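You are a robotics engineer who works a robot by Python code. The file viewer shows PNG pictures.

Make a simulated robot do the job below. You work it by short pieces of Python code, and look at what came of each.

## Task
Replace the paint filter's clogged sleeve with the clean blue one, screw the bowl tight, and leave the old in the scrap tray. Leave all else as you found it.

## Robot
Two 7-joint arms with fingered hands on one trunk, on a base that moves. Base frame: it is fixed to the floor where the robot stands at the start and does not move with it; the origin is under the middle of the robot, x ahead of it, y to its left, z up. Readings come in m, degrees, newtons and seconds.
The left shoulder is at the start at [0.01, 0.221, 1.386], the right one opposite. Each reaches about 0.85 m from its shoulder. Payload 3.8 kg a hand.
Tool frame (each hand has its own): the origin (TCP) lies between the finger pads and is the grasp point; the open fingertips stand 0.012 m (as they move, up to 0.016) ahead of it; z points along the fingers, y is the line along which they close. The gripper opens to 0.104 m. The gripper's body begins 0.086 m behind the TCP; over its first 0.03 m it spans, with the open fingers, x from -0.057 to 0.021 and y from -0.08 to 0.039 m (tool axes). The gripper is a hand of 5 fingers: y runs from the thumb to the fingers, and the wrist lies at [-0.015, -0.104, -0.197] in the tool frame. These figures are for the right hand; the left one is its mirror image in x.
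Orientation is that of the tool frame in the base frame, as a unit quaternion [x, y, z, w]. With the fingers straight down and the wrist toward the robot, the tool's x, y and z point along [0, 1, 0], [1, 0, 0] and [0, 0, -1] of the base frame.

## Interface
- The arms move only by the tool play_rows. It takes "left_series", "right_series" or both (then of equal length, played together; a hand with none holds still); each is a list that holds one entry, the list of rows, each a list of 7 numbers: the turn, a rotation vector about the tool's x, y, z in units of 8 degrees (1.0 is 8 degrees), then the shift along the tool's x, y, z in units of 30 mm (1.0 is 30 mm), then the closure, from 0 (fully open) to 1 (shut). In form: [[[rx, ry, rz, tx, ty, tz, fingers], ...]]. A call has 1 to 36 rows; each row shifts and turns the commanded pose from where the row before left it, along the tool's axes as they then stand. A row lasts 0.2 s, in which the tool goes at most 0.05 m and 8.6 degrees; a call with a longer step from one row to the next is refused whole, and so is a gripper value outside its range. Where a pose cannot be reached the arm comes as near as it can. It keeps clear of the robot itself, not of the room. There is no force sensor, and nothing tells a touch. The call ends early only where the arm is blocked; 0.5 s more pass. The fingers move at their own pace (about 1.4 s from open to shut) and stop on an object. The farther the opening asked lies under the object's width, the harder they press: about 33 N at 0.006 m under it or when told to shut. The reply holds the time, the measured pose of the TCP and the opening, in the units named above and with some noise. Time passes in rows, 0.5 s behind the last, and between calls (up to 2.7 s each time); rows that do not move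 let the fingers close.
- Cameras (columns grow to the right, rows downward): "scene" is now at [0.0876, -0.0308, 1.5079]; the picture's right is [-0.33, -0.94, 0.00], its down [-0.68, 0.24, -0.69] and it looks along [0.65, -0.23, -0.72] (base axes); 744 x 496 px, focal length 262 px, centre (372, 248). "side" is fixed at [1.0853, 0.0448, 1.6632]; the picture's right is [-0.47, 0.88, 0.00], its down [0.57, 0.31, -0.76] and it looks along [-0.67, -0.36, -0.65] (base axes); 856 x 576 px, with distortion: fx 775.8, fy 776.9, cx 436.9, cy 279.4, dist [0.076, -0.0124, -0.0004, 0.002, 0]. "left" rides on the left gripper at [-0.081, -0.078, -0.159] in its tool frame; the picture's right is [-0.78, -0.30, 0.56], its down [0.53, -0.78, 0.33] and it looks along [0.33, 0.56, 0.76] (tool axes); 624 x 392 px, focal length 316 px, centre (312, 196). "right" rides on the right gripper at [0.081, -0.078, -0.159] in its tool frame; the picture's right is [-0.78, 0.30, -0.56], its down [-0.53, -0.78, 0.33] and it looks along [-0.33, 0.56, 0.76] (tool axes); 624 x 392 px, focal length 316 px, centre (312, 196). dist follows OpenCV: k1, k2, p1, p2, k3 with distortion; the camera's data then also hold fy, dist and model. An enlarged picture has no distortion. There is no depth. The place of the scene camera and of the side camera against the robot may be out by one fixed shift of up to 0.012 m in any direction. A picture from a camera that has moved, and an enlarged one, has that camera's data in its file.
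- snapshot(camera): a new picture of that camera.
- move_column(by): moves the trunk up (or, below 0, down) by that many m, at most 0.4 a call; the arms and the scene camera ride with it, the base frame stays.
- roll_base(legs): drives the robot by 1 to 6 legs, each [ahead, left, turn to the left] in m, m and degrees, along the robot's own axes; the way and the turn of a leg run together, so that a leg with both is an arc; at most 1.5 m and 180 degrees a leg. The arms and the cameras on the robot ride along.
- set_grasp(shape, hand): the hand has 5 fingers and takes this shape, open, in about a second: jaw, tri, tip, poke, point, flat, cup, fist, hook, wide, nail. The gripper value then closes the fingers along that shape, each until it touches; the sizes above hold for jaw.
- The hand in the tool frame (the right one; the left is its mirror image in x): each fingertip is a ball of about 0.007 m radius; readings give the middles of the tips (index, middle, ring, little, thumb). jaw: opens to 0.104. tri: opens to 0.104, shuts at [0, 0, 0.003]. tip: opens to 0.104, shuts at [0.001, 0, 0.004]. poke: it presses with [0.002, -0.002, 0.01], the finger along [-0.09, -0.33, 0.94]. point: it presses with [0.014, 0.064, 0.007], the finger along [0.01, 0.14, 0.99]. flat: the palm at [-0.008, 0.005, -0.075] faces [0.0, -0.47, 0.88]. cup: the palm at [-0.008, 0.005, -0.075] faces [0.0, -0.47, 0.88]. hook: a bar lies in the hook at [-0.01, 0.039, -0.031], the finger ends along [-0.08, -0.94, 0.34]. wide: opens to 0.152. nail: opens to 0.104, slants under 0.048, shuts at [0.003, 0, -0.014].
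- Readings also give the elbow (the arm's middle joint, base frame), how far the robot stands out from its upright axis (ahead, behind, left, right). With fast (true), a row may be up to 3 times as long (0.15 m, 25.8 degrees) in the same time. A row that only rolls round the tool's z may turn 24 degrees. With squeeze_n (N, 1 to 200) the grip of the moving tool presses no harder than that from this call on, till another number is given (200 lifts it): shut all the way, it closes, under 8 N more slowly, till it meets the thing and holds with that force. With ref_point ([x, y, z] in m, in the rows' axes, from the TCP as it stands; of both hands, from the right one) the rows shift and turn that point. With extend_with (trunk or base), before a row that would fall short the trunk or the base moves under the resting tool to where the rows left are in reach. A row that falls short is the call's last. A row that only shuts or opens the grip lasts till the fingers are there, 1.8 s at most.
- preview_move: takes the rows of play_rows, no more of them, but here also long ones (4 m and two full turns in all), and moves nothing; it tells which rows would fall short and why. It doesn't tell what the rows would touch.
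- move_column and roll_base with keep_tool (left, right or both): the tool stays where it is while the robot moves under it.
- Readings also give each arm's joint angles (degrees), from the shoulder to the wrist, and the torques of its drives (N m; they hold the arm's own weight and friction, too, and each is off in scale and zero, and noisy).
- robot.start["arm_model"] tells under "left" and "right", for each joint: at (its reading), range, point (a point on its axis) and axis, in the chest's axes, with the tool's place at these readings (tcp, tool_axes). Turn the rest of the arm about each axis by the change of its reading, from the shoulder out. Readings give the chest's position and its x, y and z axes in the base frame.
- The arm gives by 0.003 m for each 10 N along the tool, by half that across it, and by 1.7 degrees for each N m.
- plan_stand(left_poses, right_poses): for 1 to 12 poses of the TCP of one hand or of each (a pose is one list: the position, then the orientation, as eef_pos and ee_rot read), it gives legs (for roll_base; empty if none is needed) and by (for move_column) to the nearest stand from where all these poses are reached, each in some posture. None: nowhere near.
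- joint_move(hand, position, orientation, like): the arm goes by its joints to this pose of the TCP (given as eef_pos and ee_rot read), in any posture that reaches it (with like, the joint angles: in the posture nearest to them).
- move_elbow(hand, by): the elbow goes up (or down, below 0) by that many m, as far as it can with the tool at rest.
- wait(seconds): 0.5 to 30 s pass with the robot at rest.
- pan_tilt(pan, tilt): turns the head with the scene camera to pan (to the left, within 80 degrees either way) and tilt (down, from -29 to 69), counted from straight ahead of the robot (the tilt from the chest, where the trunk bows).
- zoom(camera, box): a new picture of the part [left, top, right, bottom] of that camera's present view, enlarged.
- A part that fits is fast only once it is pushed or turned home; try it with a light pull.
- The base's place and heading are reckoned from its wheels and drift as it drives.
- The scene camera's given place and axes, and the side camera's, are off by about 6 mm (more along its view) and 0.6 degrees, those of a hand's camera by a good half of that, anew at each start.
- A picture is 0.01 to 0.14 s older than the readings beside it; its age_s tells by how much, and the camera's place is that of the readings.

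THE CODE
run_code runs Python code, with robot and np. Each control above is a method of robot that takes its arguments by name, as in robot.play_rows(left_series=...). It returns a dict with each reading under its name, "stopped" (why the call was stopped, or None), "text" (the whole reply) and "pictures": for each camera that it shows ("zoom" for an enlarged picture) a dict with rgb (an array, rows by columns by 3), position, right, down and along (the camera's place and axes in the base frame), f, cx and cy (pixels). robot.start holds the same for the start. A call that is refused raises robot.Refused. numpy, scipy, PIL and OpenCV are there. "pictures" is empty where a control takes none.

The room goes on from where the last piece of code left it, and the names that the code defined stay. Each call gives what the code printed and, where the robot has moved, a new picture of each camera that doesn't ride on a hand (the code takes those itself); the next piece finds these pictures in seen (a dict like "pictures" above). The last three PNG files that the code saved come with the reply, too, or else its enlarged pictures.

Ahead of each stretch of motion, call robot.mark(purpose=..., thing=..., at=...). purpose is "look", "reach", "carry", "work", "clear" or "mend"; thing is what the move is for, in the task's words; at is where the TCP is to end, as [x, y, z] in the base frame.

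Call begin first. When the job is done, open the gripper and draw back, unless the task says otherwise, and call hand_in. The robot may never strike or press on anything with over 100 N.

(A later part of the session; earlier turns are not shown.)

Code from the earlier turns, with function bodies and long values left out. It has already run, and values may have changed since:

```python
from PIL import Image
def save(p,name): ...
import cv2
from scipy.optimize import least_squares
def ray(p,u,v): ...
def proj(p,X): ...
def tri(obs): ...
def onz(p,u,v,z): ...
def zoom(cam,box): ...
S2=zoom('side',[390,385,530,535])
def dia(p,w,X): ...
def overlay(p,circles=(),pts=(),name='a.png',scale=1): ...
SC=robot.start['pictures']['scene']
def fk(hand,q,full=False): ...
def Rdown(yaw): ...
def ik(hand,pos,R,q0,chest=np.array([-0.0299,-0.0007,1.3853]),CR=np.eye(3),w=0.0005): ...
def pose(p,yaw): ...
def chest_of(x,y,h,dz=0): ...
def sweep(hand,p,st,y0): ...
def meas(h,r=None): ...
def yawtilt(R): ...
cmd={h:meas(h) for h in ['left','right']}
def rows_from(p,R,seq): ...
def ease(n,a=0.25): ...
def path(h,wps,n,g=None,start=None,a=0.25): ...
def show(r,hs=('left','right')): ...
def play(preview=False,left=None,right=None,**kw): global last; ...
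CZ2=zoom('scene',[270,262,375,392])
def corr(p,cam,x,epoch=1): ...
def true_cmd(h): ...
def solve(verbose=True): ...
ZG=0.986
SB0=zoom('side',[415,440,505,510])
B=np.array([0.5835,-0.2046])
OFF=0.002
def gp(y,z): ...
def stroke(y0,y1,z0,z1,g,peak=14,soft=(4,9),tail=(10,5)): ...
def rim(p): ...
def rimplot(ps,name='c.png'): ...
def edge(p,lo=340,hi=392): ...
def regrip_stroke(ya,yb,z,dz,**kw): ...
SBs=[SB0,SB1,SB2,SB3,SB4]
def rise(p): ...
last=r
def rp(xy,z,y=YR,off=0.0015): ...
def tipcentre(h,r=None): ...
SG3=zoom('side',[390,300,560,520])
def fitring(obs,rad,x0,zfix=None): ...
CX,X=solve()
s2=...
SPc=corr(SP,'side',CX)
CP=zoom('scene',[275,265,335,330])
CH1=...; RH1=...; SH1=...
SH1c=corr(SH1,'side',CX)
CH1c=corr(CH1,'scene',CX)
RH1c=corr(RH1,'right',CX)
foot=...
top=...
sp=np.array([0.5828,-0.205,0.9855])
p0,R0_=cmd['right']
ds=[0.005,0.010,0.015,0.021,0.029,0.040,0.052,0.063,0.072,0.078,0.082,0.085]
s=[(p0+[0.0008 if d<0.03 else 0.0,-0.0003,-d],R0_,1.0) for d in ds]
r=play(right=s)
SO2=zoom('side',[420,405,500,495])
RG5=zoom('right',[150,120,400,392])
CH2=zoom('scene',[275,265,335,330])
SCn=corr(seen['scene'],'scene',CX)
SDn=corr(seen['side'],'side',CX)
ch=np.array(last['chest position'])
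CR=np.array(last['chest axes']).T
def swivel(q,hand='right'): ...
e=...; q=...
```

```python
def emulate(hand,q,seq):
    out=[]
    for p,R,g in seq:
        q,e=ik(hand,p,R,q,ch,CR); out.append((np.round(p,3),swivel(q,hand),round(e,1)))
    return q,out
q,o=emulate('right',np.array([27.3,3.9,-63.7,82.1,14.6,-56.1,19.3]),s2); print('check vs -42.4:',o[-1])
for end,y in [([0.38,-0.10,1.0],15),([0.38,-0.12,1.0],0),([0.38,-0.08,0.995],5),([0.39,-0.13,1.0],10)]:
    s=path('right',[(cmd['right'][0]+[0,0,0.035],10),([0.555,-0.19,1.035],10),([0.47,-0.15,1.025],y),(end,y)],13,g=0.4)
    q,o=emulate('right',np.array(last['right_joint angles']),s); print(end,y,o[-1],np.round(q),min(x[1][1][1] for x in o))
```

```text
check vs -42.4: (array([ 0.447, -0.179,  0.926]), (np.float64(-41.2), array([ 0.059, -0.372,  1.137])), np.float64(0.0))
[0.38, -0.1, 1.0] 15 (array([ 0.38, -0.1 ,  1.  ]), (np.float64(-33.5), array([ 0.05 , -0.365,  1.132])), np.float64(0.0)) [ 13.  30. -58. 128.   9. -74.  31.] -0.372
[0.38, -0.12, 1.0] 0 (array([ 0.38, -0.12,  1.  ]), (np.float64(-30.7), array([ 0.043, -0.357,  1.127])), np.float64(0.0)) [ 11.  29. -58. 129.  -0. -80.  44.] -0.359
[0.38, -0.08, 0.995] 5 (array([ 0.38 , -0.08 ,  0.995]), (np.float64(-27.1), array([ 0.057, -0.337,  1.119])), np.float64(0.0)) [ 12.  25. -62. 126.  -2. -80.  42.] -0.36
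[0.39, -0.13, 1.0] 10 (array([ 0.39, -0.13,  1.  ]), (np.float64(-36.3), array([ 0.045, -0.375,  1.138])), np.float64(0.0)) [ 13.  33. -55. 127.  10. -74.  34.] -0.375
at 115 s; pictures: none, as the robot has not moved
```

```python
p0,R0_=cmd['right']
s1=[(p0+[0,0,-0.002],R0_,1.0),(p0+[0,0,-0.002],R0_,1.0),(p0+[0,0,-0.002],R0_,0.4)]
sR=path('right',[(p0+[0,0,0.036],10,0.4),([0.555,-0.19,1.035],10,0.4),([0.47,-0.15,1.025],5,0.4),([0.375,-0.105,0.995],3,0.4)],13,g=0.4,start=(s1[-1][0],R0_))
ZH=1.095
sL=[(*cmd['left'],1.0)]*5+path('left',[([0.61,-0.10,1.11],8),(gp(15,ZH)[0],15)],12)
t=play(True,left=[(*cmd['left'],1.0)]*3+sL,right=s1+sR)['text']
if 'every row is in reach' in t:
    robot.mark(purpose='work',thing='clean blue sleeve (press home and let go)',at=[*map(float,s1[-1][0])])
    r=play(right=s1); print(r['right_fingertips'])
    robot.mark(purpose='carry',thing='filter bowl back over the new sleeve (right hand draws back)',at=[*map(float,sL[-1][0])])
    r=play(left=sL,right=sR,squeeze_n=200); print(r['left_fingertips'],r['right_elbow'],r['left_elbow'])
    SH3=zoom('side',[405,330,515,500]); save(SH3,'a.png')
    RF=robot.snapshot(camera='right')['pictures']['right']; save(RF,'b.png')
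    CH3=zoom('scene',[255,225,345,330]); save(CH3,'c.png')
```

```text
every row is in reach
left fingertips at the last pose, as now bent (base frame): [[0.611, -0.204, 1.091], [0.608, -0.187, 1.091], [0.573, -0.179, 1.16], [0.568, -0.168, 1.166], [0.551, -0.212, 1.092]]
right fingertips at the last pose, as now bent (base frame): [[0.39, -0.097, 0.99], [0.387, -0.114, 0.991], [0.371, -0.131, 1.061], [0.372, -0.143, 1.065], [0.354, -0.107, 0.992]]
t 117.1 stopped None
right [ 0.5862 -0.2054  0.9678] (9.98, [0.01, -0.16]) err mm [ 1.  -0.7 -0.2] deg [-0.16 -0.01 -0.02] w 0.0634 q [35.0, 16.0, -49.3, 81.4, 27.6, -58.6, 13.4]
[[0.008, 0.0369, 0.004], [-0.0084, 0.0383, 0.0043], [-0.0249, -0.0073, -0.0544], [-0.0361, -0.0075, -0.0611], [0.0001, -0.0407, 0.0031]]
t 121.0 stopped None
left [ 0.5841 -0.2025  1.0935] (15.27, [0.02, -0.16]) err mm [-1.3  1.6 -1.5] deg [-0.16 -0.02  0.27] w 0.0356 q [75.9, 11.3, -88.2, 81.8, 41.0, -97.9, 105.7]
right [ 0.3739 -0.1045  0.993 ] (2.84, [0.09, -0.24]) err mm [-1.1  0.5 -2. ] deg [-0.24 -0.09 -0.16] w 0.0634 q [11.5, 28.8, -60.9, 128.0, -1.1, -79.5, 43.9]
[[-0.008, 0.0245, 0.004], [0.0084, 0.0273, 0.0035], [0.025, -0.0041, -0.0655], [0.0373, -0.0062, -0.0715], [0.0, -0.0331, 0.0028]] [0.0472, -0.3541, 1.1272] [0.4611, 0.1142, 1.3185]
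at 121 s; pictures: scene, side, a.png, b.png, c.png
```

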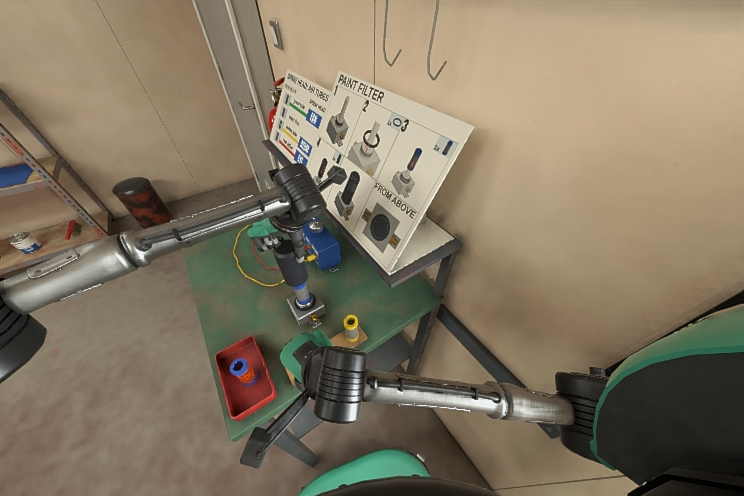

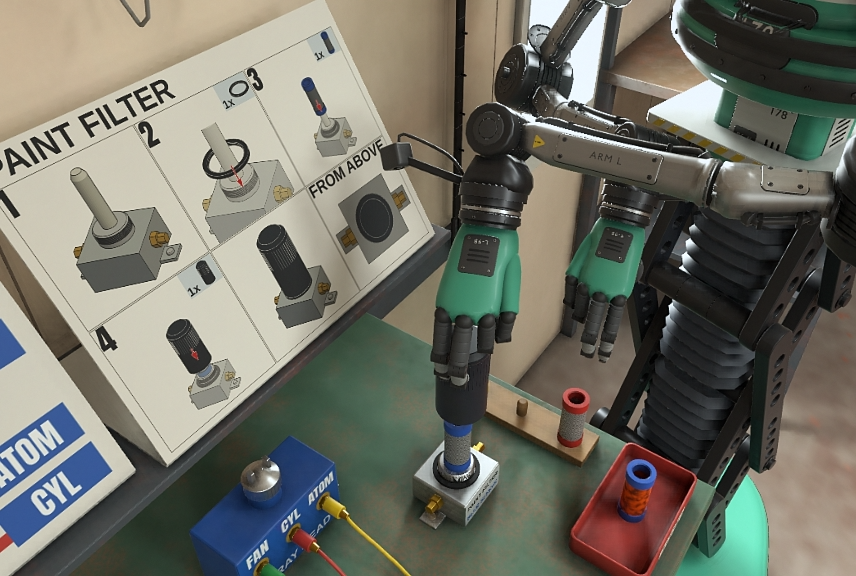

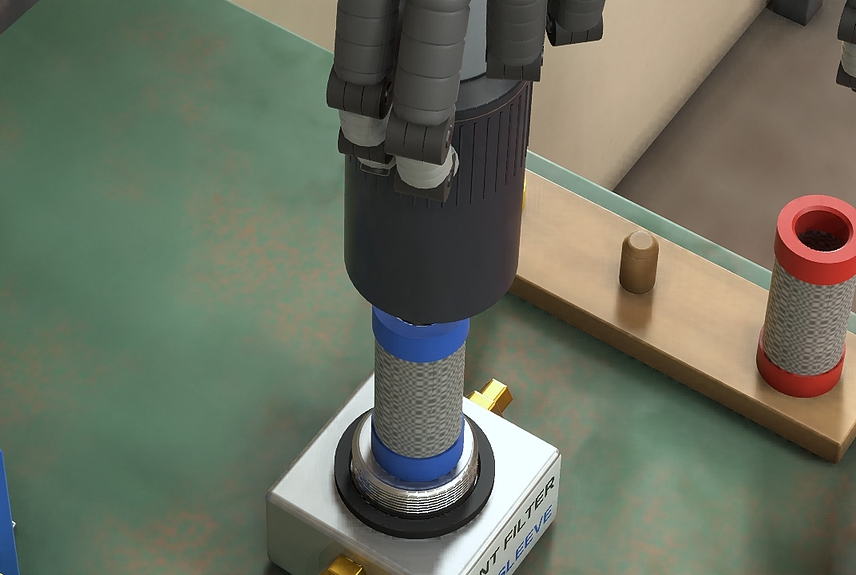

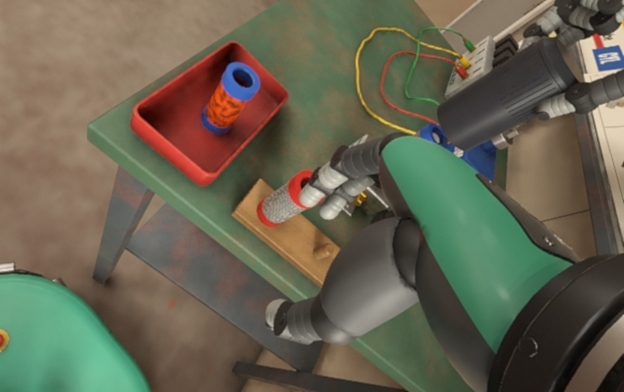

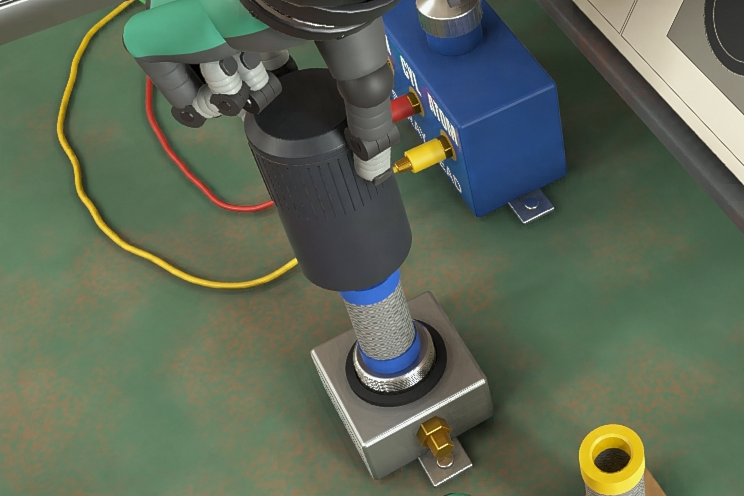

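```python
from scipy.ndimage import map_coordinates, gaussian_filter
def axis_of(x):
    a=np.array([x[3],x[4],1.0]); return x[:3],a/np.linalg.norm(a)
def bowl_edges(p,x,rad,hmax=0.05,W=10):
    c,a=axis_of(x); im=gaussian_filter(np.asarray(p['rgb']).astype(float),(1,1,0)); o=p['position']
    v=o-c; v-=a*(v@a); d=np.linalg.norm(v); e1=v/d; e2=np.cross(a,e1); th=np.arccos(rad/d); out=[]
    def seek(P,N,kind):
        u=proj(p,P)[0]; n=proj(p,P+N*0.001)[0]-u; n/=np.linalg.norm(n); t=np.arange(-W,W+0.1,0.5); Q=u+t[:,None]*n
        if Q.min()<1 or Q[:,0].max()>im.shape[1]-2 or Q[:,1].max()>im.shape[0]-2: return
        g=np.stack([map_coordinates(im[...,k],[Q[:,1],Q[:,0]],order=1) for k in range(3)],1); dg=np.linalg.norm(g[2:]-g[:-2],axis=1)
        big=np.where(dg>max(6,0.5*dg.max()))[0]
        if len(big)==0: return
        i=big[0]
        while i+1<len(dg) and dg[i+1]>dg[i]: i+=1
        out.append((kind,Q[i+1]))
    for sg in (1,-1):
        N=np.cos(th)*e1+sg*np.sin(th)*e2
        for h in np.linspace(0.004,hmax,10): seek(c+rad*N+h*a,N,'side')
    for t in np.linspace(-th*0.9,th*0.9,21):
        N=np.cos(t)*e1+np.sin(t)*e2; seek(c+rad*N,-a*np.cos(t)+np.sin(t)*e2,'arc')
    return out
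def fit_bowl(ps,x0,rad=0.0275,W=14,hmax=0.05,dbg=None):
    x=np.r_[x0,rad]
    for it in range(3):
        E=[(p,bowl_edges(p,x,x[5],hmax,W if it==0 else 6)) for p in ps]
        def f(x):
            c,a=axis_of(x); res=[]
            for p,es in E:
                for kind,q in es:
                    o,d=ray(p,*q)
                    if kind=='side': n=np.cross(d,a); res.append(abs((o-c)@n)/np.linalg.norm(n)-x[5])
                    else: P=o+d*((c-o)@a)/(d@a); res.append((np.linalg.norm(P-c)-x[5])*0.7)
            return np.array(res)/0.0002
        s=least_squares(f,x,loss='cauchy',x_scale=[.001,.001,.001,.01,.01,.001]); x=s.x
    print('foot',np.round(x[:3],4),'tilt deg',np.round(np.degrees(x[3:5]),2),'rad',round(x[5],4),'med res mm',np.median(abs(s.fun))*0.2,len(s.fun))
    if dbg:
        for (p,es),nm in zip(E,dbg):
            im=np.asarray(p['rgb']).astype(np.uint8).copy()
            for k,q in es: cv2.circle(im,tuple(np.round(q).astype(int)),2,(255,0,255),-1)
            Image.fromarray(im).save(nm)
    return x
print('seated:'); ref=fit_bowl([corr(S2,'side',CX),corr(CZ2,'scene',CX)],[0.5825,-0.205,0.900,0,0],W=6)
RF2=zoom('right',[420,20,600,170]); LH3=zoom('left',[260,190,460,350])
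print('held:'); xb=fit_bowl([corr(SH3,'side',CX),corr(CH3,'scene',CX)],[0.581,-0.2025,1.005,0,0])
xb2=fit_bowl([corr(SH3,'side',CX),corr(CH3,'scene',CX),corr(RF2,'right',CX)],xb[:5],dbg=['a.png','b.png','c.png'])
```

```text
seated:
foot [ 0.5838 -0.2046  0.8998] tilt deg [-0.2  -0.24] rad 0.0278 med res mm 0.07868811329119971 81
held:
foot [ 0.5813 -0.2021  1.0077] tilt deg [0.32 0.49] rad 0.0278 med res mm 0.11922194795272074 74
foot [ 0.5803 -0.2025  1.0113] tilt deg [-0.35  0.11] rad 0.0279 med res mm 0.24197695094130936 122
at 121 s; pictures: a.png, b.png, c.png
```

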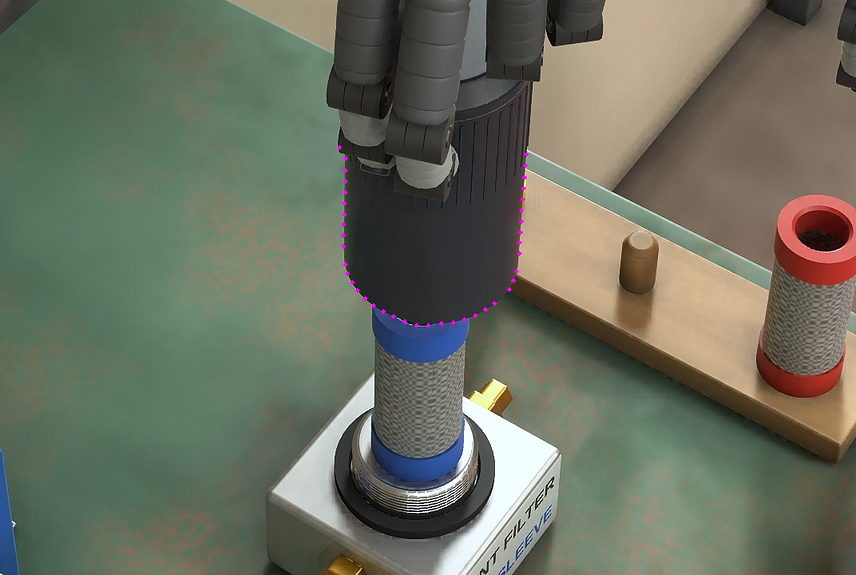

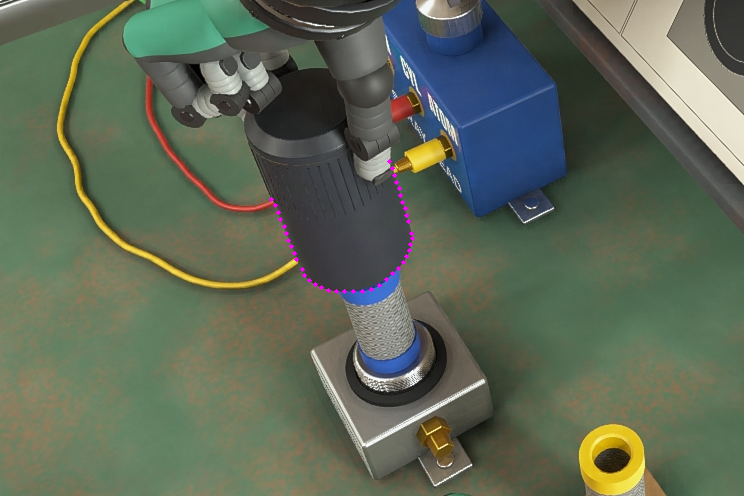

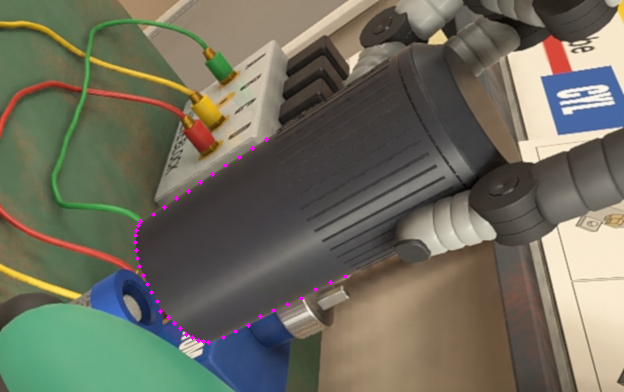

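```python
COR=np.array([0.0022,-0.0023,0])
def gq(y,z,c=1.0):
    p,R=gp(y,z); return p+c*COR,R
zs=[0.003,0.008,0.015,0.025,0.038,0.051,0.064,0.075,0.083,0.0885]
ys=[16,18,21,25,30,35,40,45,48,50]
s=[(*gq(y,ZH-d,min(1,(i+1)/2)),1.0) for i,(d,y) in enumerate(zip(zs,ys))]
t=play(True,left=s)['text']
if 'every row is in reach' in t:
    robot.mark(purpose='carry',thing='filter bowl onto its thread',at=[*map(float,s[-1][0])])
    r=play(left=s); print(r['left_fingertips'],r['left_joint torques'])
    SH4=zoom('side',[410,420,510,510]); CH4=zoom('scene',[272,262,337,330])
    xb=fit_bowl([corr(SH4,'side',CX),corr(CH4,'scene',CX)],[0.5838,-0.2046,0.919,0,0],dbg=['a.png','b.png'])
```

```text
every row is in reach
left fingertips at the last pose, as now bent (base frame): [[0.607, -0.189, 1.003], [0.596, -0.177, 1.003], [0.563, -0.19, 1.072], [0.553, -0.184, 1.078], [0.563, -0.229, 1.004]]
t 123.5 stopped None
left [ 0.5853 -0.204   1.0057] (50.27, [-0.22, 0.08]) err mm [-1.7  1.4 -0.8] deg [0.08 0.22 0.27] w 0.0359 q [66.5, -7.5, -85.5, 46.8, 38.4, -102.4, 126.6]
[[-0.008, 0.0245, 0.004], [0.0084, 0.0273, 0.0035], [0.025, -0.0041, -0.0655], [0.0373, -0.0062, -0.0715], [0.0, -0.0331, 0.0028]] [17.33, 0.22, 5.56, 3.43, -0.89, -0.87, -0.07]
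foot [ 0.5811 -0.2056  0.9204] tilt deg [0.41 0.28] rad 0.0278 med res mm 0.15887811984560685 76
at 124 s; pictures: scene, side, a.png, b.png
```

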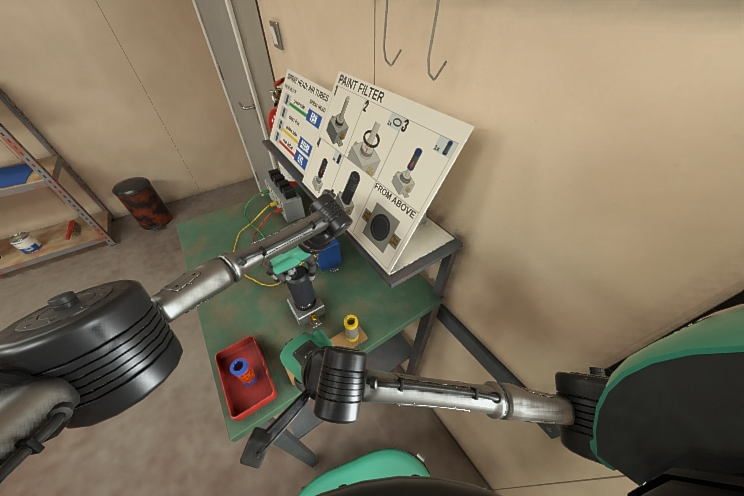

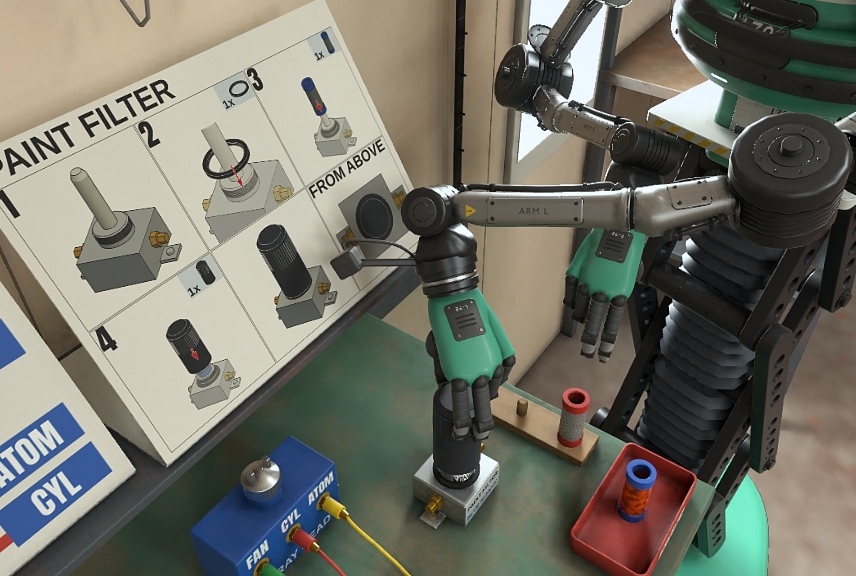

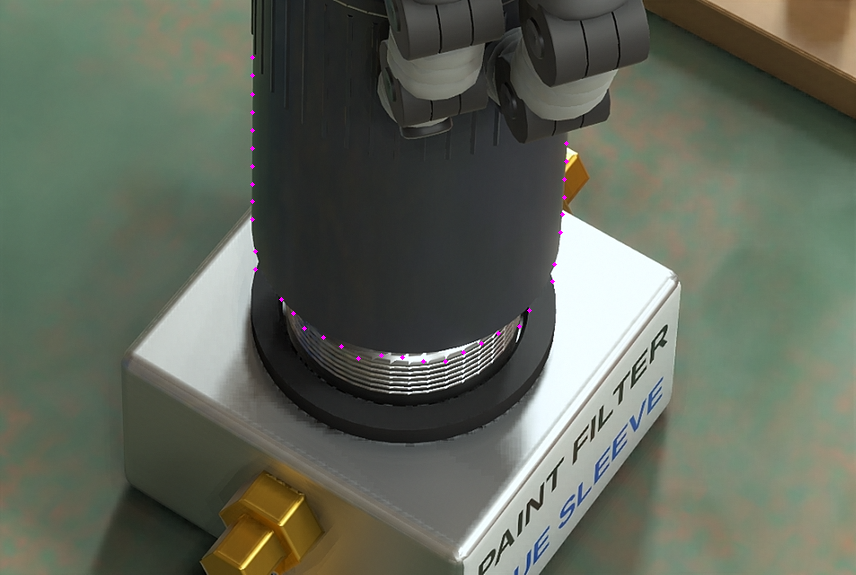

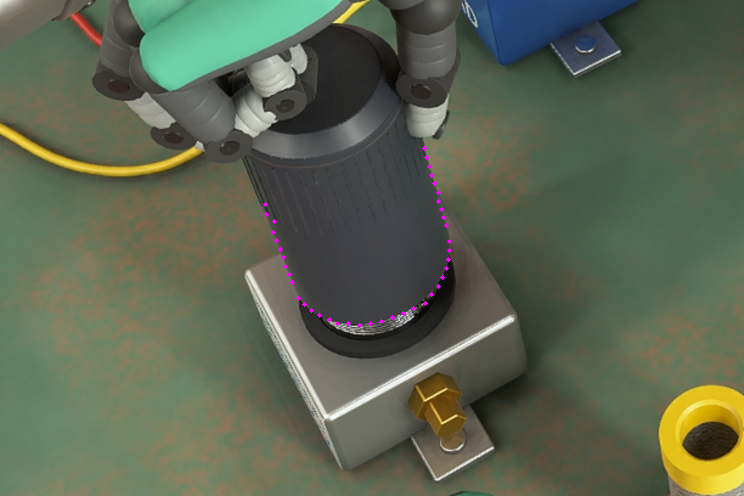

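```python
p0,R0_=cmd['left']
s=[(p0+[0.002,0.0007,-d],R0_,1.0) for d in (0.0015,0.004,0.007,0.010,0.013,0.0155,0.0168)]
robot.mark(purpose='carry',thing='filter bowl onto its thread',at=[*map(float,s[-1][0])])
r=play(left=s); print(r['left_fingertips'],r['left_joint torques'])
SBs.append(zoom('side',[415,440,505,510])); print('rise',rise(SBs[-1])); save(SBs[-1],'c.png')
SH5=zoom('side',[410,420,510,510]); CH5=zoom('scene',[272,262,337,330])
xb=fit_bowl([corr(SH5,'side',CX),corr(CH5,'scene',CX)],[0.583,-0.2048,0.906,0,0],W=8,dbg=['a.png','b.png'])
```

```text
t 125.2 stopped None
left [ 0.5868 -0.2038  0.9912] (50.23, [-0.07, 0.15]) err mm [-2.2  0.9  1.5] deg [0.15 0.07 0.23] w 0.0358 q [65.3, -8.8, -85.9, 43.5, 37.5, -100.1, 126.1]
[[-0.008, 0.0245, 0.004], [0.0084, 0.0273, 0.0035], [0.025, -0.0041, -0.0655], [0.0373, -0.0062, -0.0715], [-0.0011, -0.0337, 0.003]] [14.53, -0.67, 4.2, 2.93, -0.68, -0.54, -0.16]
rise 5.869501605051467
foot [ 0.5837 -0.2047  0.9051] tilt deg [-0.21 -0.22] rad 0.0278 med res mm 0.04471196106889397 61
at 125 s; pictures: scene, side, c.png, a.png, b.png
```

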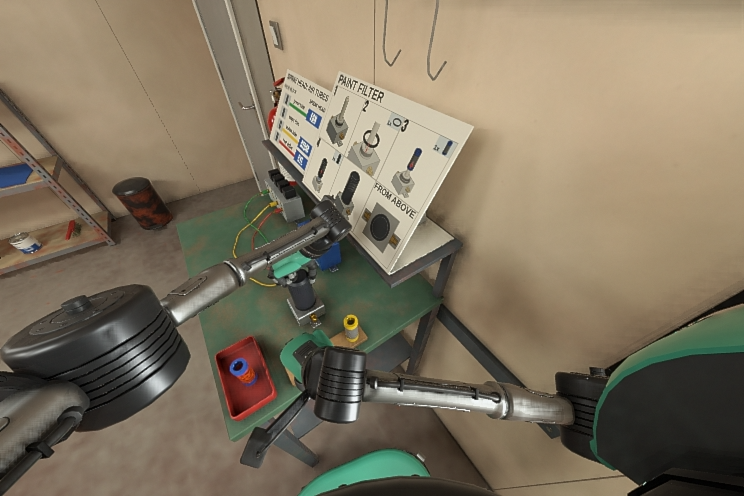

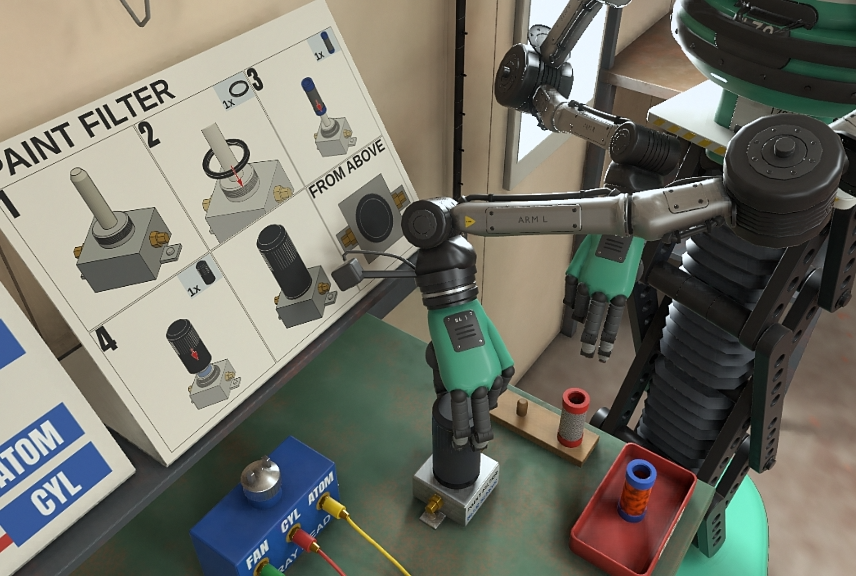

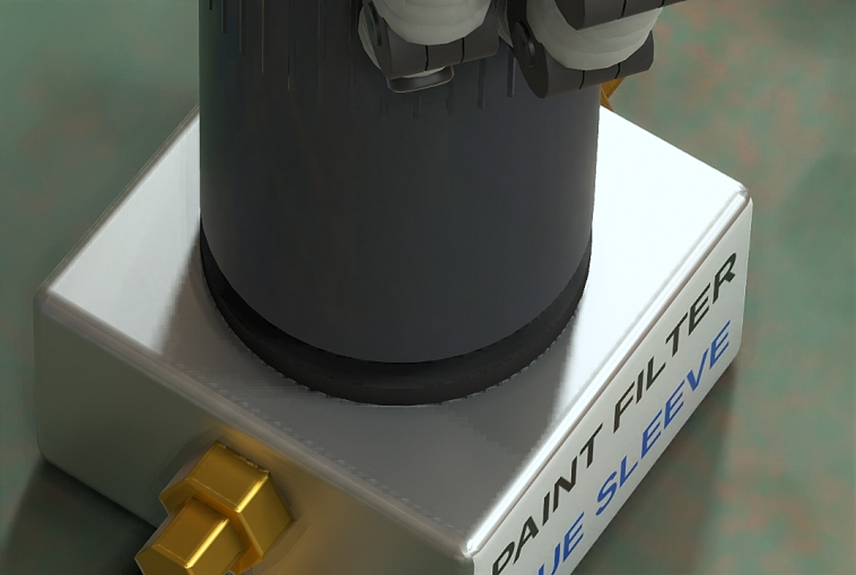

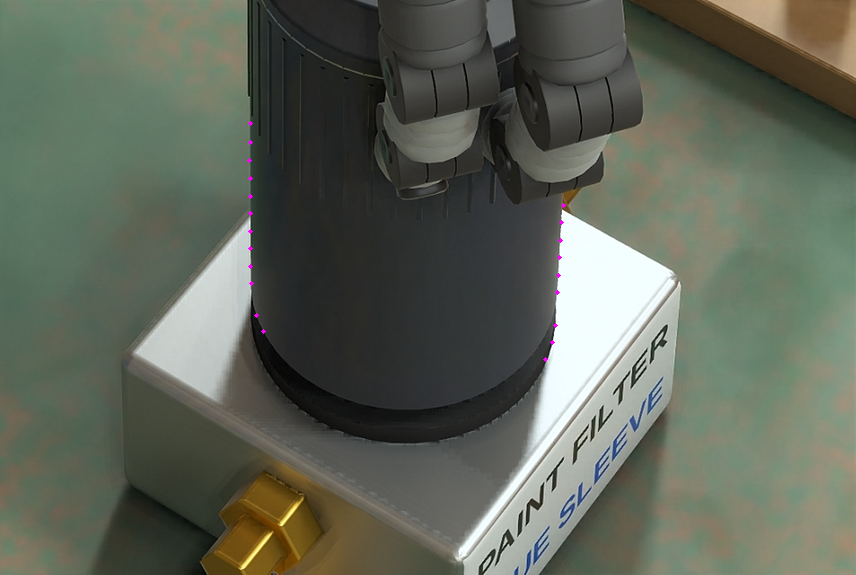

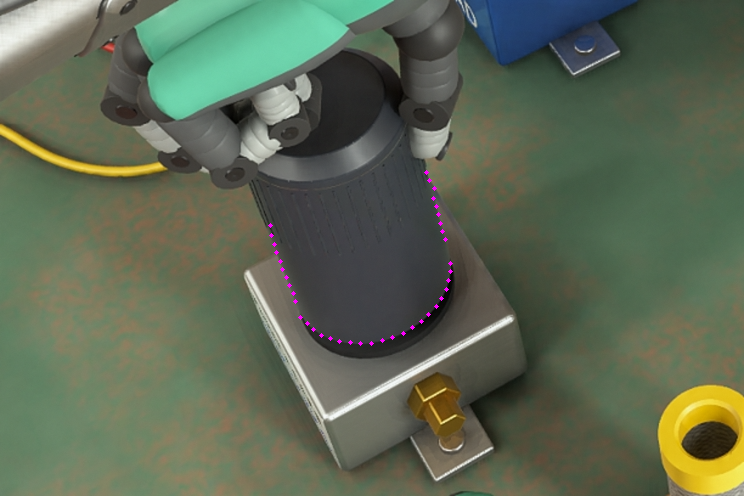

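```python
p0,R0_=cmd['left']; d0=p0-gp(50,p0[2])[0]
s=stroke(50,-128,p0[2],p0[2]-0.0007,1.0)
s=[(p+d0*max(0,1-(i+1)/7),R,g) for i,(p,R,g) in enumerate(s)]
robot.mark(purpose='work',thing='filter bowl (screw on)',at=[*map(float,s[-1][0])])
try:
    r=play(left=s); print(r['left_fingertips'],r['left_joint torques'])
    SBs.append(zoom('side',[415,440,505,510])); print('rise',rise(SBs[-1])); save(SBs[-1],'a.png'); rimplot(SBs[-3:])
except robot.Refused as e: print('refused',e)
```

```text
t 128.6 stopped None
left [ 0.5794 -0.2042  0.9906] (-127.45, [-0.07, -0.22]) err mm [-2.9  2.   1.6] deg [-0.22  0.07  0.55] w 0.0364 q [69.6, 9.9, -88.5, 41.8, 116.8, -66.7, -86.3]
[[-0.0096, 0.0259, 0.0036], [0.0071, 0.029, 0.0044], [0.025, -0.0041, -0.0655], [0.0373, -0.0062, -0.0715], [0.0017, -0.0338, 0.0024]] [16.38, 1.83, 4.92, 1.46, -0.19, 0.39, -0.28]
rise 5.0334450537381885
at 129 s; pictures: scene, side, a.png, c.png
```

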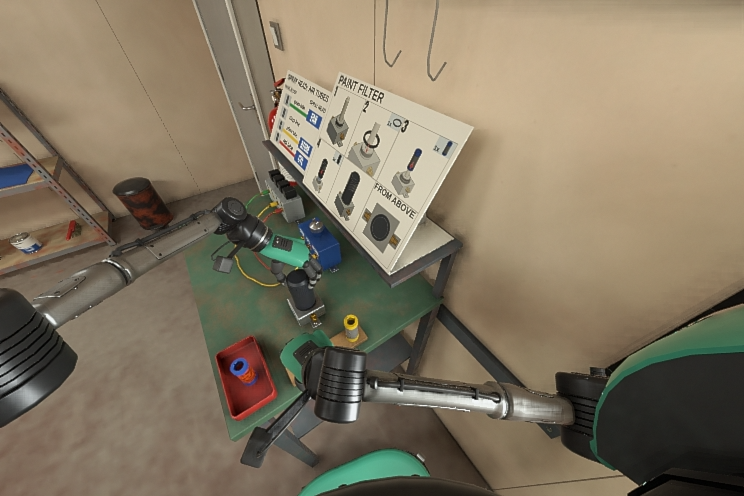

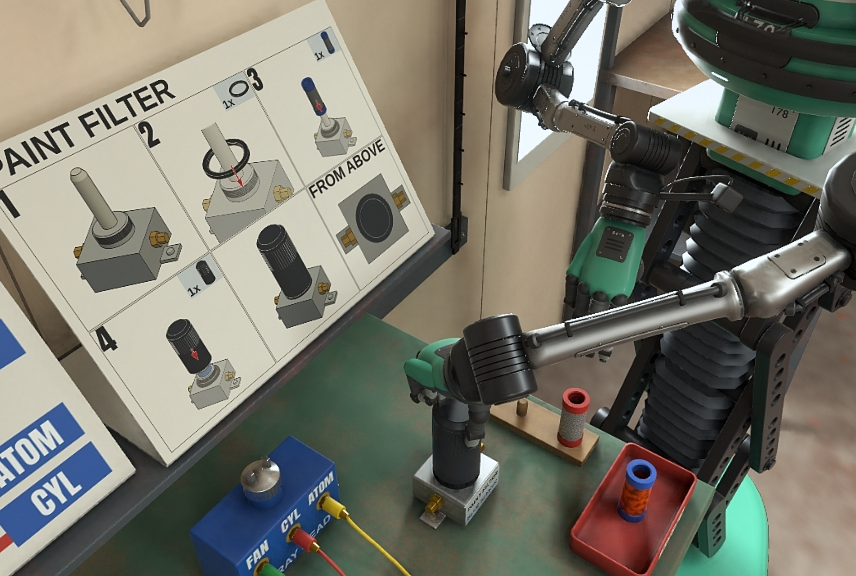

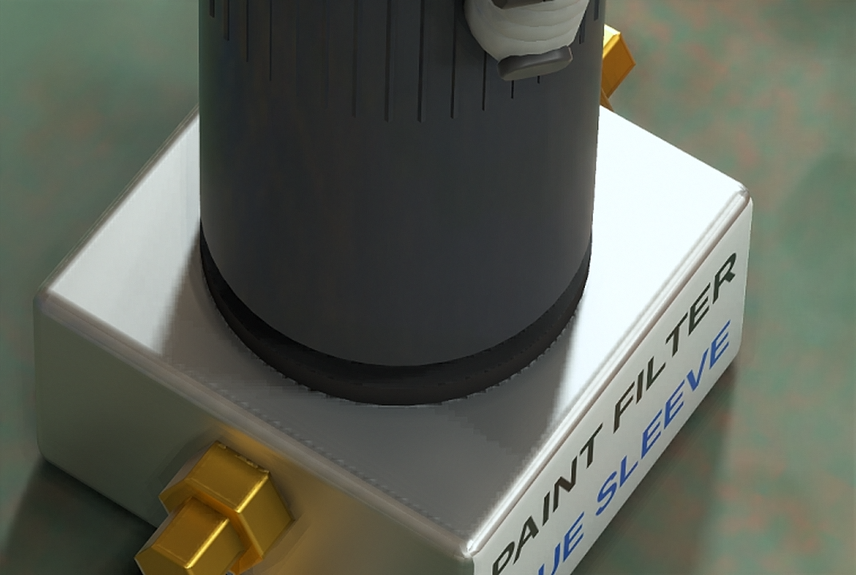

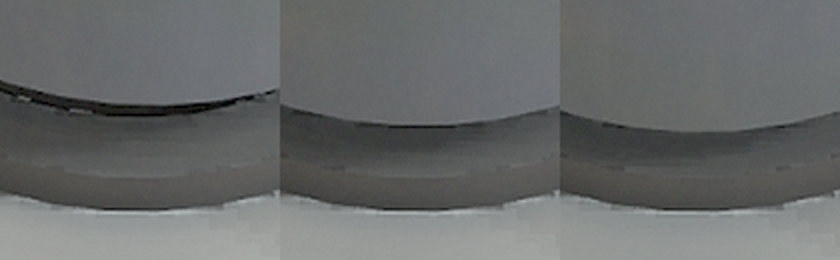

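```python
def tighten(n,ya=53,yb=-129):
    for k in range(n):
        h0=rise(SBs[-1])
        s=regrip_stroke(ya,yb,ZG+h0/1000,-0.0012)
        if k==0: 
            t=play(True,left=s)['text']
            if 'every row is in reach' not in t: return
        robot.mark(purpose='work',thing='filter bowl (screw on)',at=[*map(float,s[-1][0])])
        r=play(left=s); print(r['left_fingertips'], r['left_joint torques'])
        SBs.append(zoom('side',[415,440,505,510])); h=rise(SBs[-1]); print('rise',h,h-h0)
        if r['stopped'] or not(0.55<h0-h<0.95): break
tighten(3)
save(SBs[-1],'a.png'); rimplot(SBs[-3:])
```

```text
every row is in reach
left fingertips at the last pose, as now bent (base frame): [[0.556, -0.218, 0.986], [0.568, -0.231, 0.986], [0.602, -0.216, 1.055], [0.612, -0.222, 1.061], [0.602, -0.178, 0.987]]
t 137.2 stopped None
left [ 0.5844 -0.2049  0.991 ] (-128.43, [0.54, -0.55]) err mm [2.2 1.3 1.2] deg [-0.55 -0.53  0.57] w 0.04 q [69.5, 9.5, -87.7, 40.8, 116.1, -67.3, -87.7]
[[-0.0083, 0.0306, 0.0037], [0.0086, 0.029, 0.0028], [0.0251, -0.0033, -0.0661], [0.0368, -0.0056, -0.0716], [0.0015, -0.0319, 0.0035]] [13.61, 0.13, 4.39, 4.06, 0.72, -2.06, 0.17]
rise 4.338778312981095 -0.6946667407570937
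t 146.7 stopped None
left [ 0.5821 -0.2068  0.9888] (-128.64, [0.03, -0.62]) err mm [-0.1 -0.6 -0.3] deg [-0.62 -0.02  0.36] w 0.0361 q [69.9, 8.9, -89.0, 39.9, 117.9, -67.3, -88.7]
[[-0.0077, 0.0269, 0.004], [0.0096, 0.0266, 0.0042], [0.0251, -0.0033, -0.0661], [0.0368, -0.0056, -0.0716], [0.0025, -0.0339, 0.0037]] [13.2, 1.41, 3.06, 2.52, 0.3, -2.55, 0.28]
rise 3.515612048556684 -0.8231662644244109
t 155.7 stopped None
left [ 0.5838 -0.2072  0.988 ] (-128.64, [0.76, -0.27]) err mm [ 1.6 -1.  -0.3] deg [-0.27 -0.76  0.36] w 0.0376 q [69.2, 8.8, -87.4, 39.9, 115.5, -67.4, -88.2]
[[-0.0078, 0.0293, 0.0035], [0.0104, 0.0273, 0.0035], [0.025, -0.0049, -0.0652], [0.0363, -0.006, -0.0712], [0.0008, -0.0333, 0.0036]] [13.8, 0.44, 4.41, 4.62, 0.98, -2.87, 0.28]
rise 2.828580664036704 -0.68703138451998
at 156 s; pictures: scene, side, a.png, c.png
```

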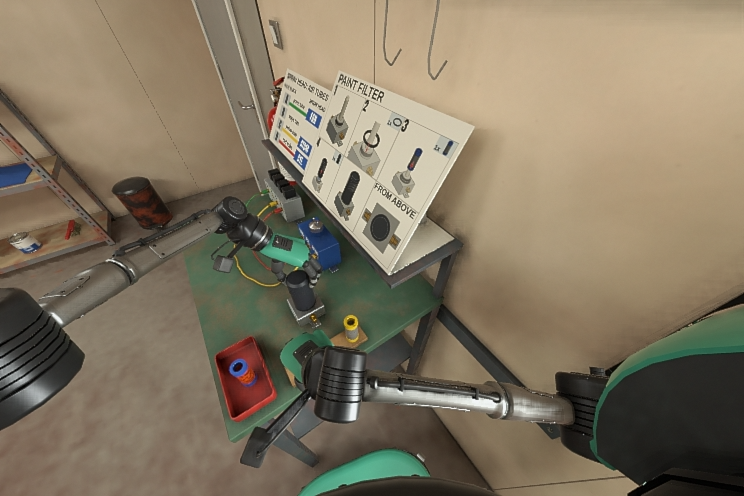

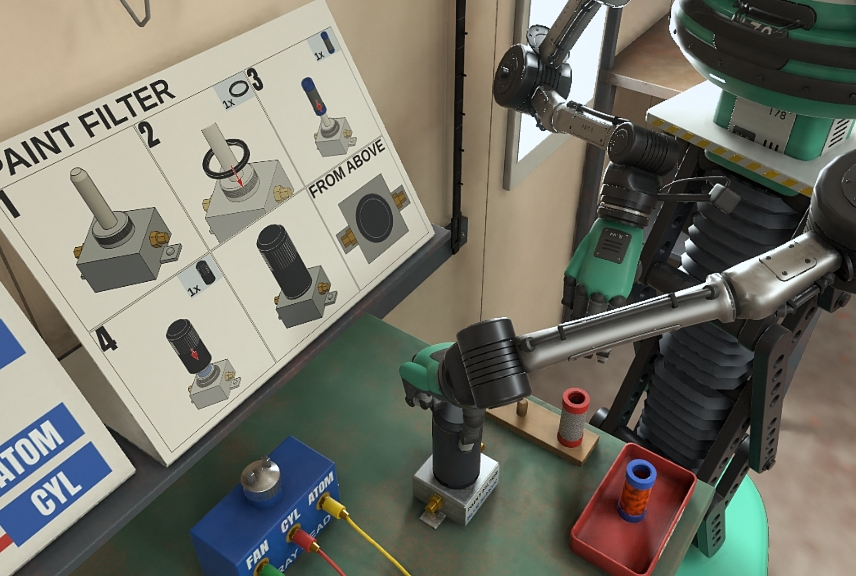

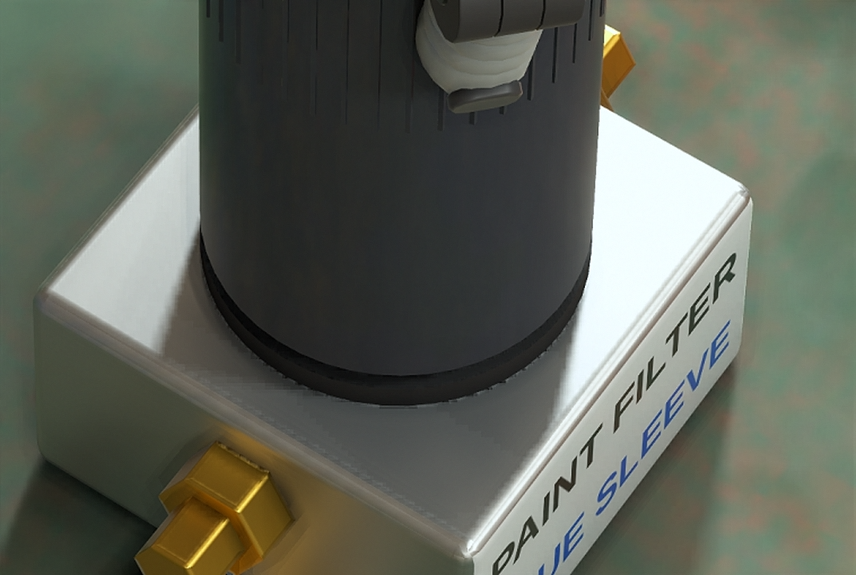

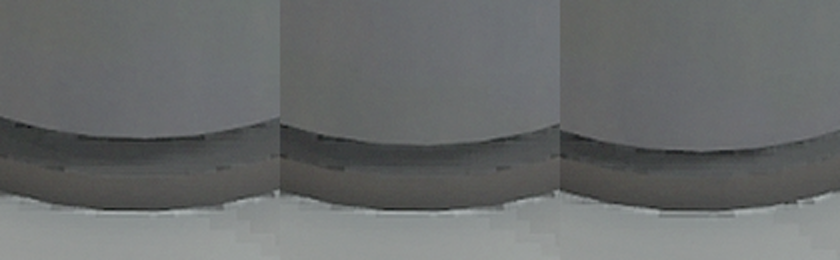

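```python
def gp(y,z):
    R=Rdown(y); c=np.clip((y+60)/90,0,1)
    return np.r_[B,z]+OFF*R[:,1]+c*np.array([0.0016,-0.0017,0]),R
tighten(3)
save(SBs[-1],'a.png'); rimplot([SBs[-2],SBs[-1],SB0])
```

```text
every row is in reach
left fingertips at the last pose, as now bent (base frame): [[0.554, -0.221, 0.982], [0.57, -0.231, 0.982], [0.601, -0.215, 1.051], [0.611, -0.222, 1.057], [0.6, -0.178, 0.983]]
t 164.7 stopped None
left [ 0.5825 -0.2064  0.9869] (-128.54, [0.5, -0.3]) err mm [ 0.3 -0.2 -0.7] deg [-0.3  -0.5   0.46] w 0.0387 q [69.0, 9.1, -87.3, 40.4, 115.5, -67.2, -87.8]
[[-0.0078, 0.0293, 0.0035], [0.0099, 0.0275, 0.0033], [0.0251, -0.0041, -0.0662], [0.0368, -0.0057, -0.0702], [-0.0007, -0.0316, 0.0027]] [14.38, -0.21, 5.18, 4.01, 0.97, -1.63, 0.06]
rise 2.033548242730999 -0.795032421305705
t 173.7 stopped None
left [ 0.5831 -0.2052  0.9855] (-128.64, [0.5, -0.66]) err mm [ 0.9  1.  -1.3] deg [-0.66 -0.49  0.36] w 0.0383 q [69.0, 9.2, -87.5, 40.3, 115.9, -67.1, -88.4]
[[-0.0088, 0.0287, 0.0035], [0.0107, 0.0269, 0.0044], [0.0251, -0.0041, -0.0662], [0.0372, -0.0062, -0.0708], [0.0008, -0.0319, 0.0025]] [13.38, 0.16, 3.84, 3.7, 0.71, -1.95, 0.16]
rise 1.2818449526010065 -0.7517032901299925
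t 183.0 stopped None
left [ 0.583  -0.205   0.9857] (-128.68, [0.57, -0.44]) err mm [ 0.8  1.2 -0.4] deg [-0.45 -0.57  0.32] w 0.0376 q [68.6, 8.6, -87.2, 39.4, 115.4, -67.2, -88.8]
[[-0.0078, 0.028, 0.0039], [0.009, 0.0279, 0.0044], [0.0247, -0.0049, -0.0656], [0.0378, -0.0058, -0.07], [0.0019, -0.0341, 0.0039]] [13.97, 0.4, 4.28, 3.59, 0.79, -2.39, 0.3]
rise 0.5005322312444684 -0.7813127213565381
at 183 s; pictures: scene, side, a.png, c.png
```

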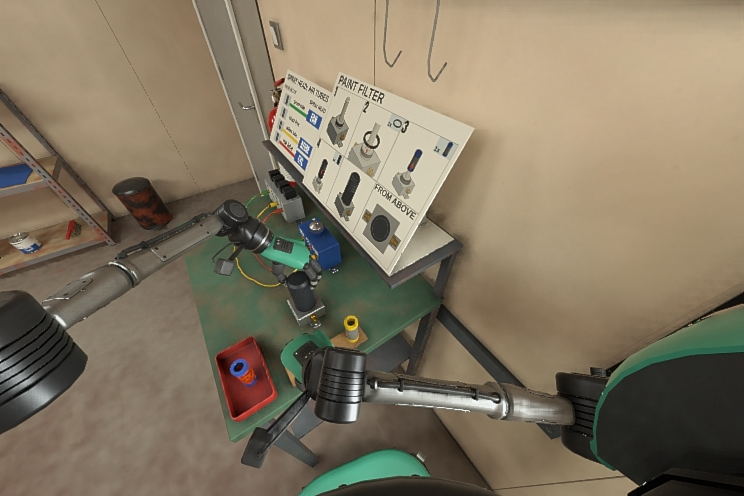

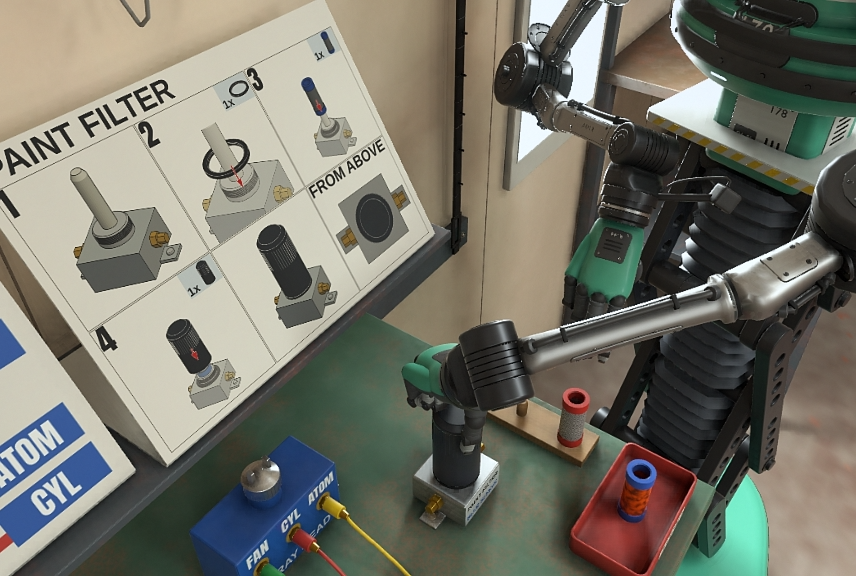

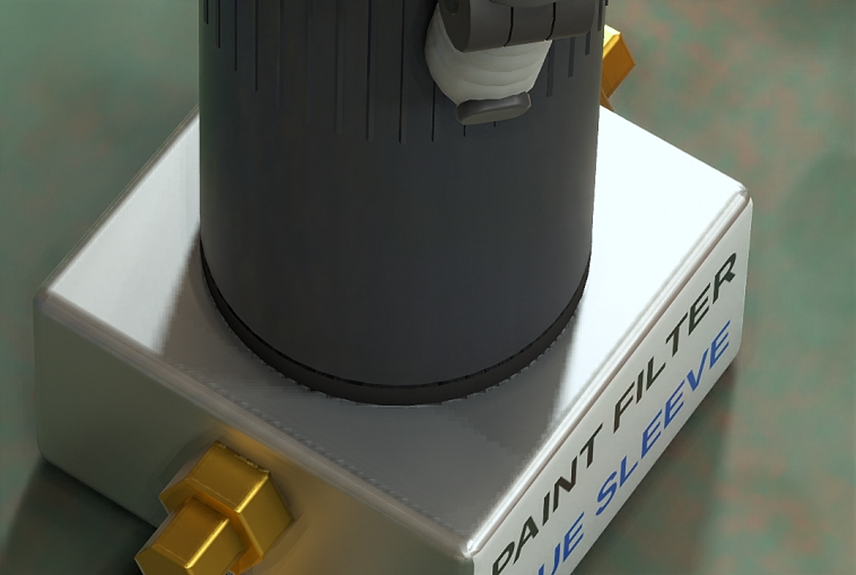

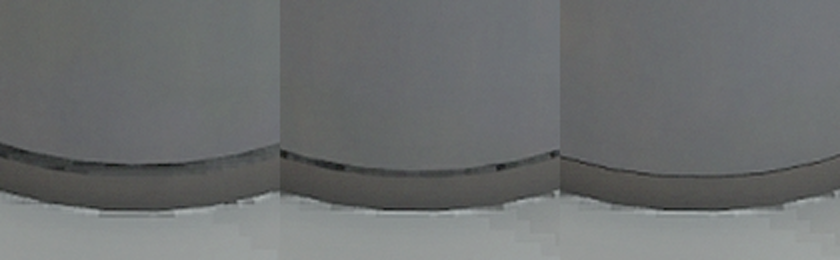

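```python
def ribphase(p,rows=(100,125),cols=(300,420)):
    g=np.asarray(p['rgb']).astype(float).mean(2)[rows[0]:rows[1]].mean(0); x=np.arange(*cols)
    g=np.abs(g-gaussian_filter(g,4))[cols[0]:cols[1]]; th=np.arcsin((x-399)/203.)
    z=(g**2*np.exp(1j*th*40)).sum(); return round(np.degrees(np.angle(z))/40,2),round(abs(z)/(g**2).sum(),2)
print([ribphase(p_,(112,128),(300,420)) for p_ in (SB0,SBs[-1])])
s=regrip_stroke(53,-67,ZG+0.0005,-0.0008,tail=(9,6,4))
robot.mark(purpose='work',thing='filter bowl (screw tight)',at=[*map(float,s[-1][0])])
r=play(left=s); print(r['left_fingertips'], r['left_joint torques'])
SBs.append(zoom('side',[415,440,505,510])); print('rise',rise(SBs[-1]),ribphase(SBs[-1],(112,128)))
LT=[zoom('left',[300,210,430,350])]; save(SBs[-1],'a.png'); save(LT[-1],'b.png'); rimplot([SBs[-2],SBs[-1],SB0])
```

```text
[(np.float64(2.09), np.float64(0.91)), (np.float64(0.27), np.float64(0.91))]
t 191.4 stopped None
left [ 0.5841 -0.2039  0.982 ] (-66.82, [0.16, -0.2]) err mm [-0.2  2.5 -3.7] deg [-0.2  -0.16  0.18] w 0.039 q [79.0, 25.5, -109.2, 80.8, 66.8, -29.5, 25.0]
[[-0.0075, 0.0295, 0.0044], [0.0094, 0.0282, 0.0044], [0.0247, -0.0049, -0.0656], [0.0377, -0.0053, -0.0716], [0.0015, -0.0315, 0.0028]] [13.37, 0.12, 7.35, 5.39, 0.74, 0.51, 0.11]
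rise 0.07487776423195715 (np.float64(-3.61), np.float64(0.89))
at 191 s; pictures: scene, side, a.png, b.png, c.png
```

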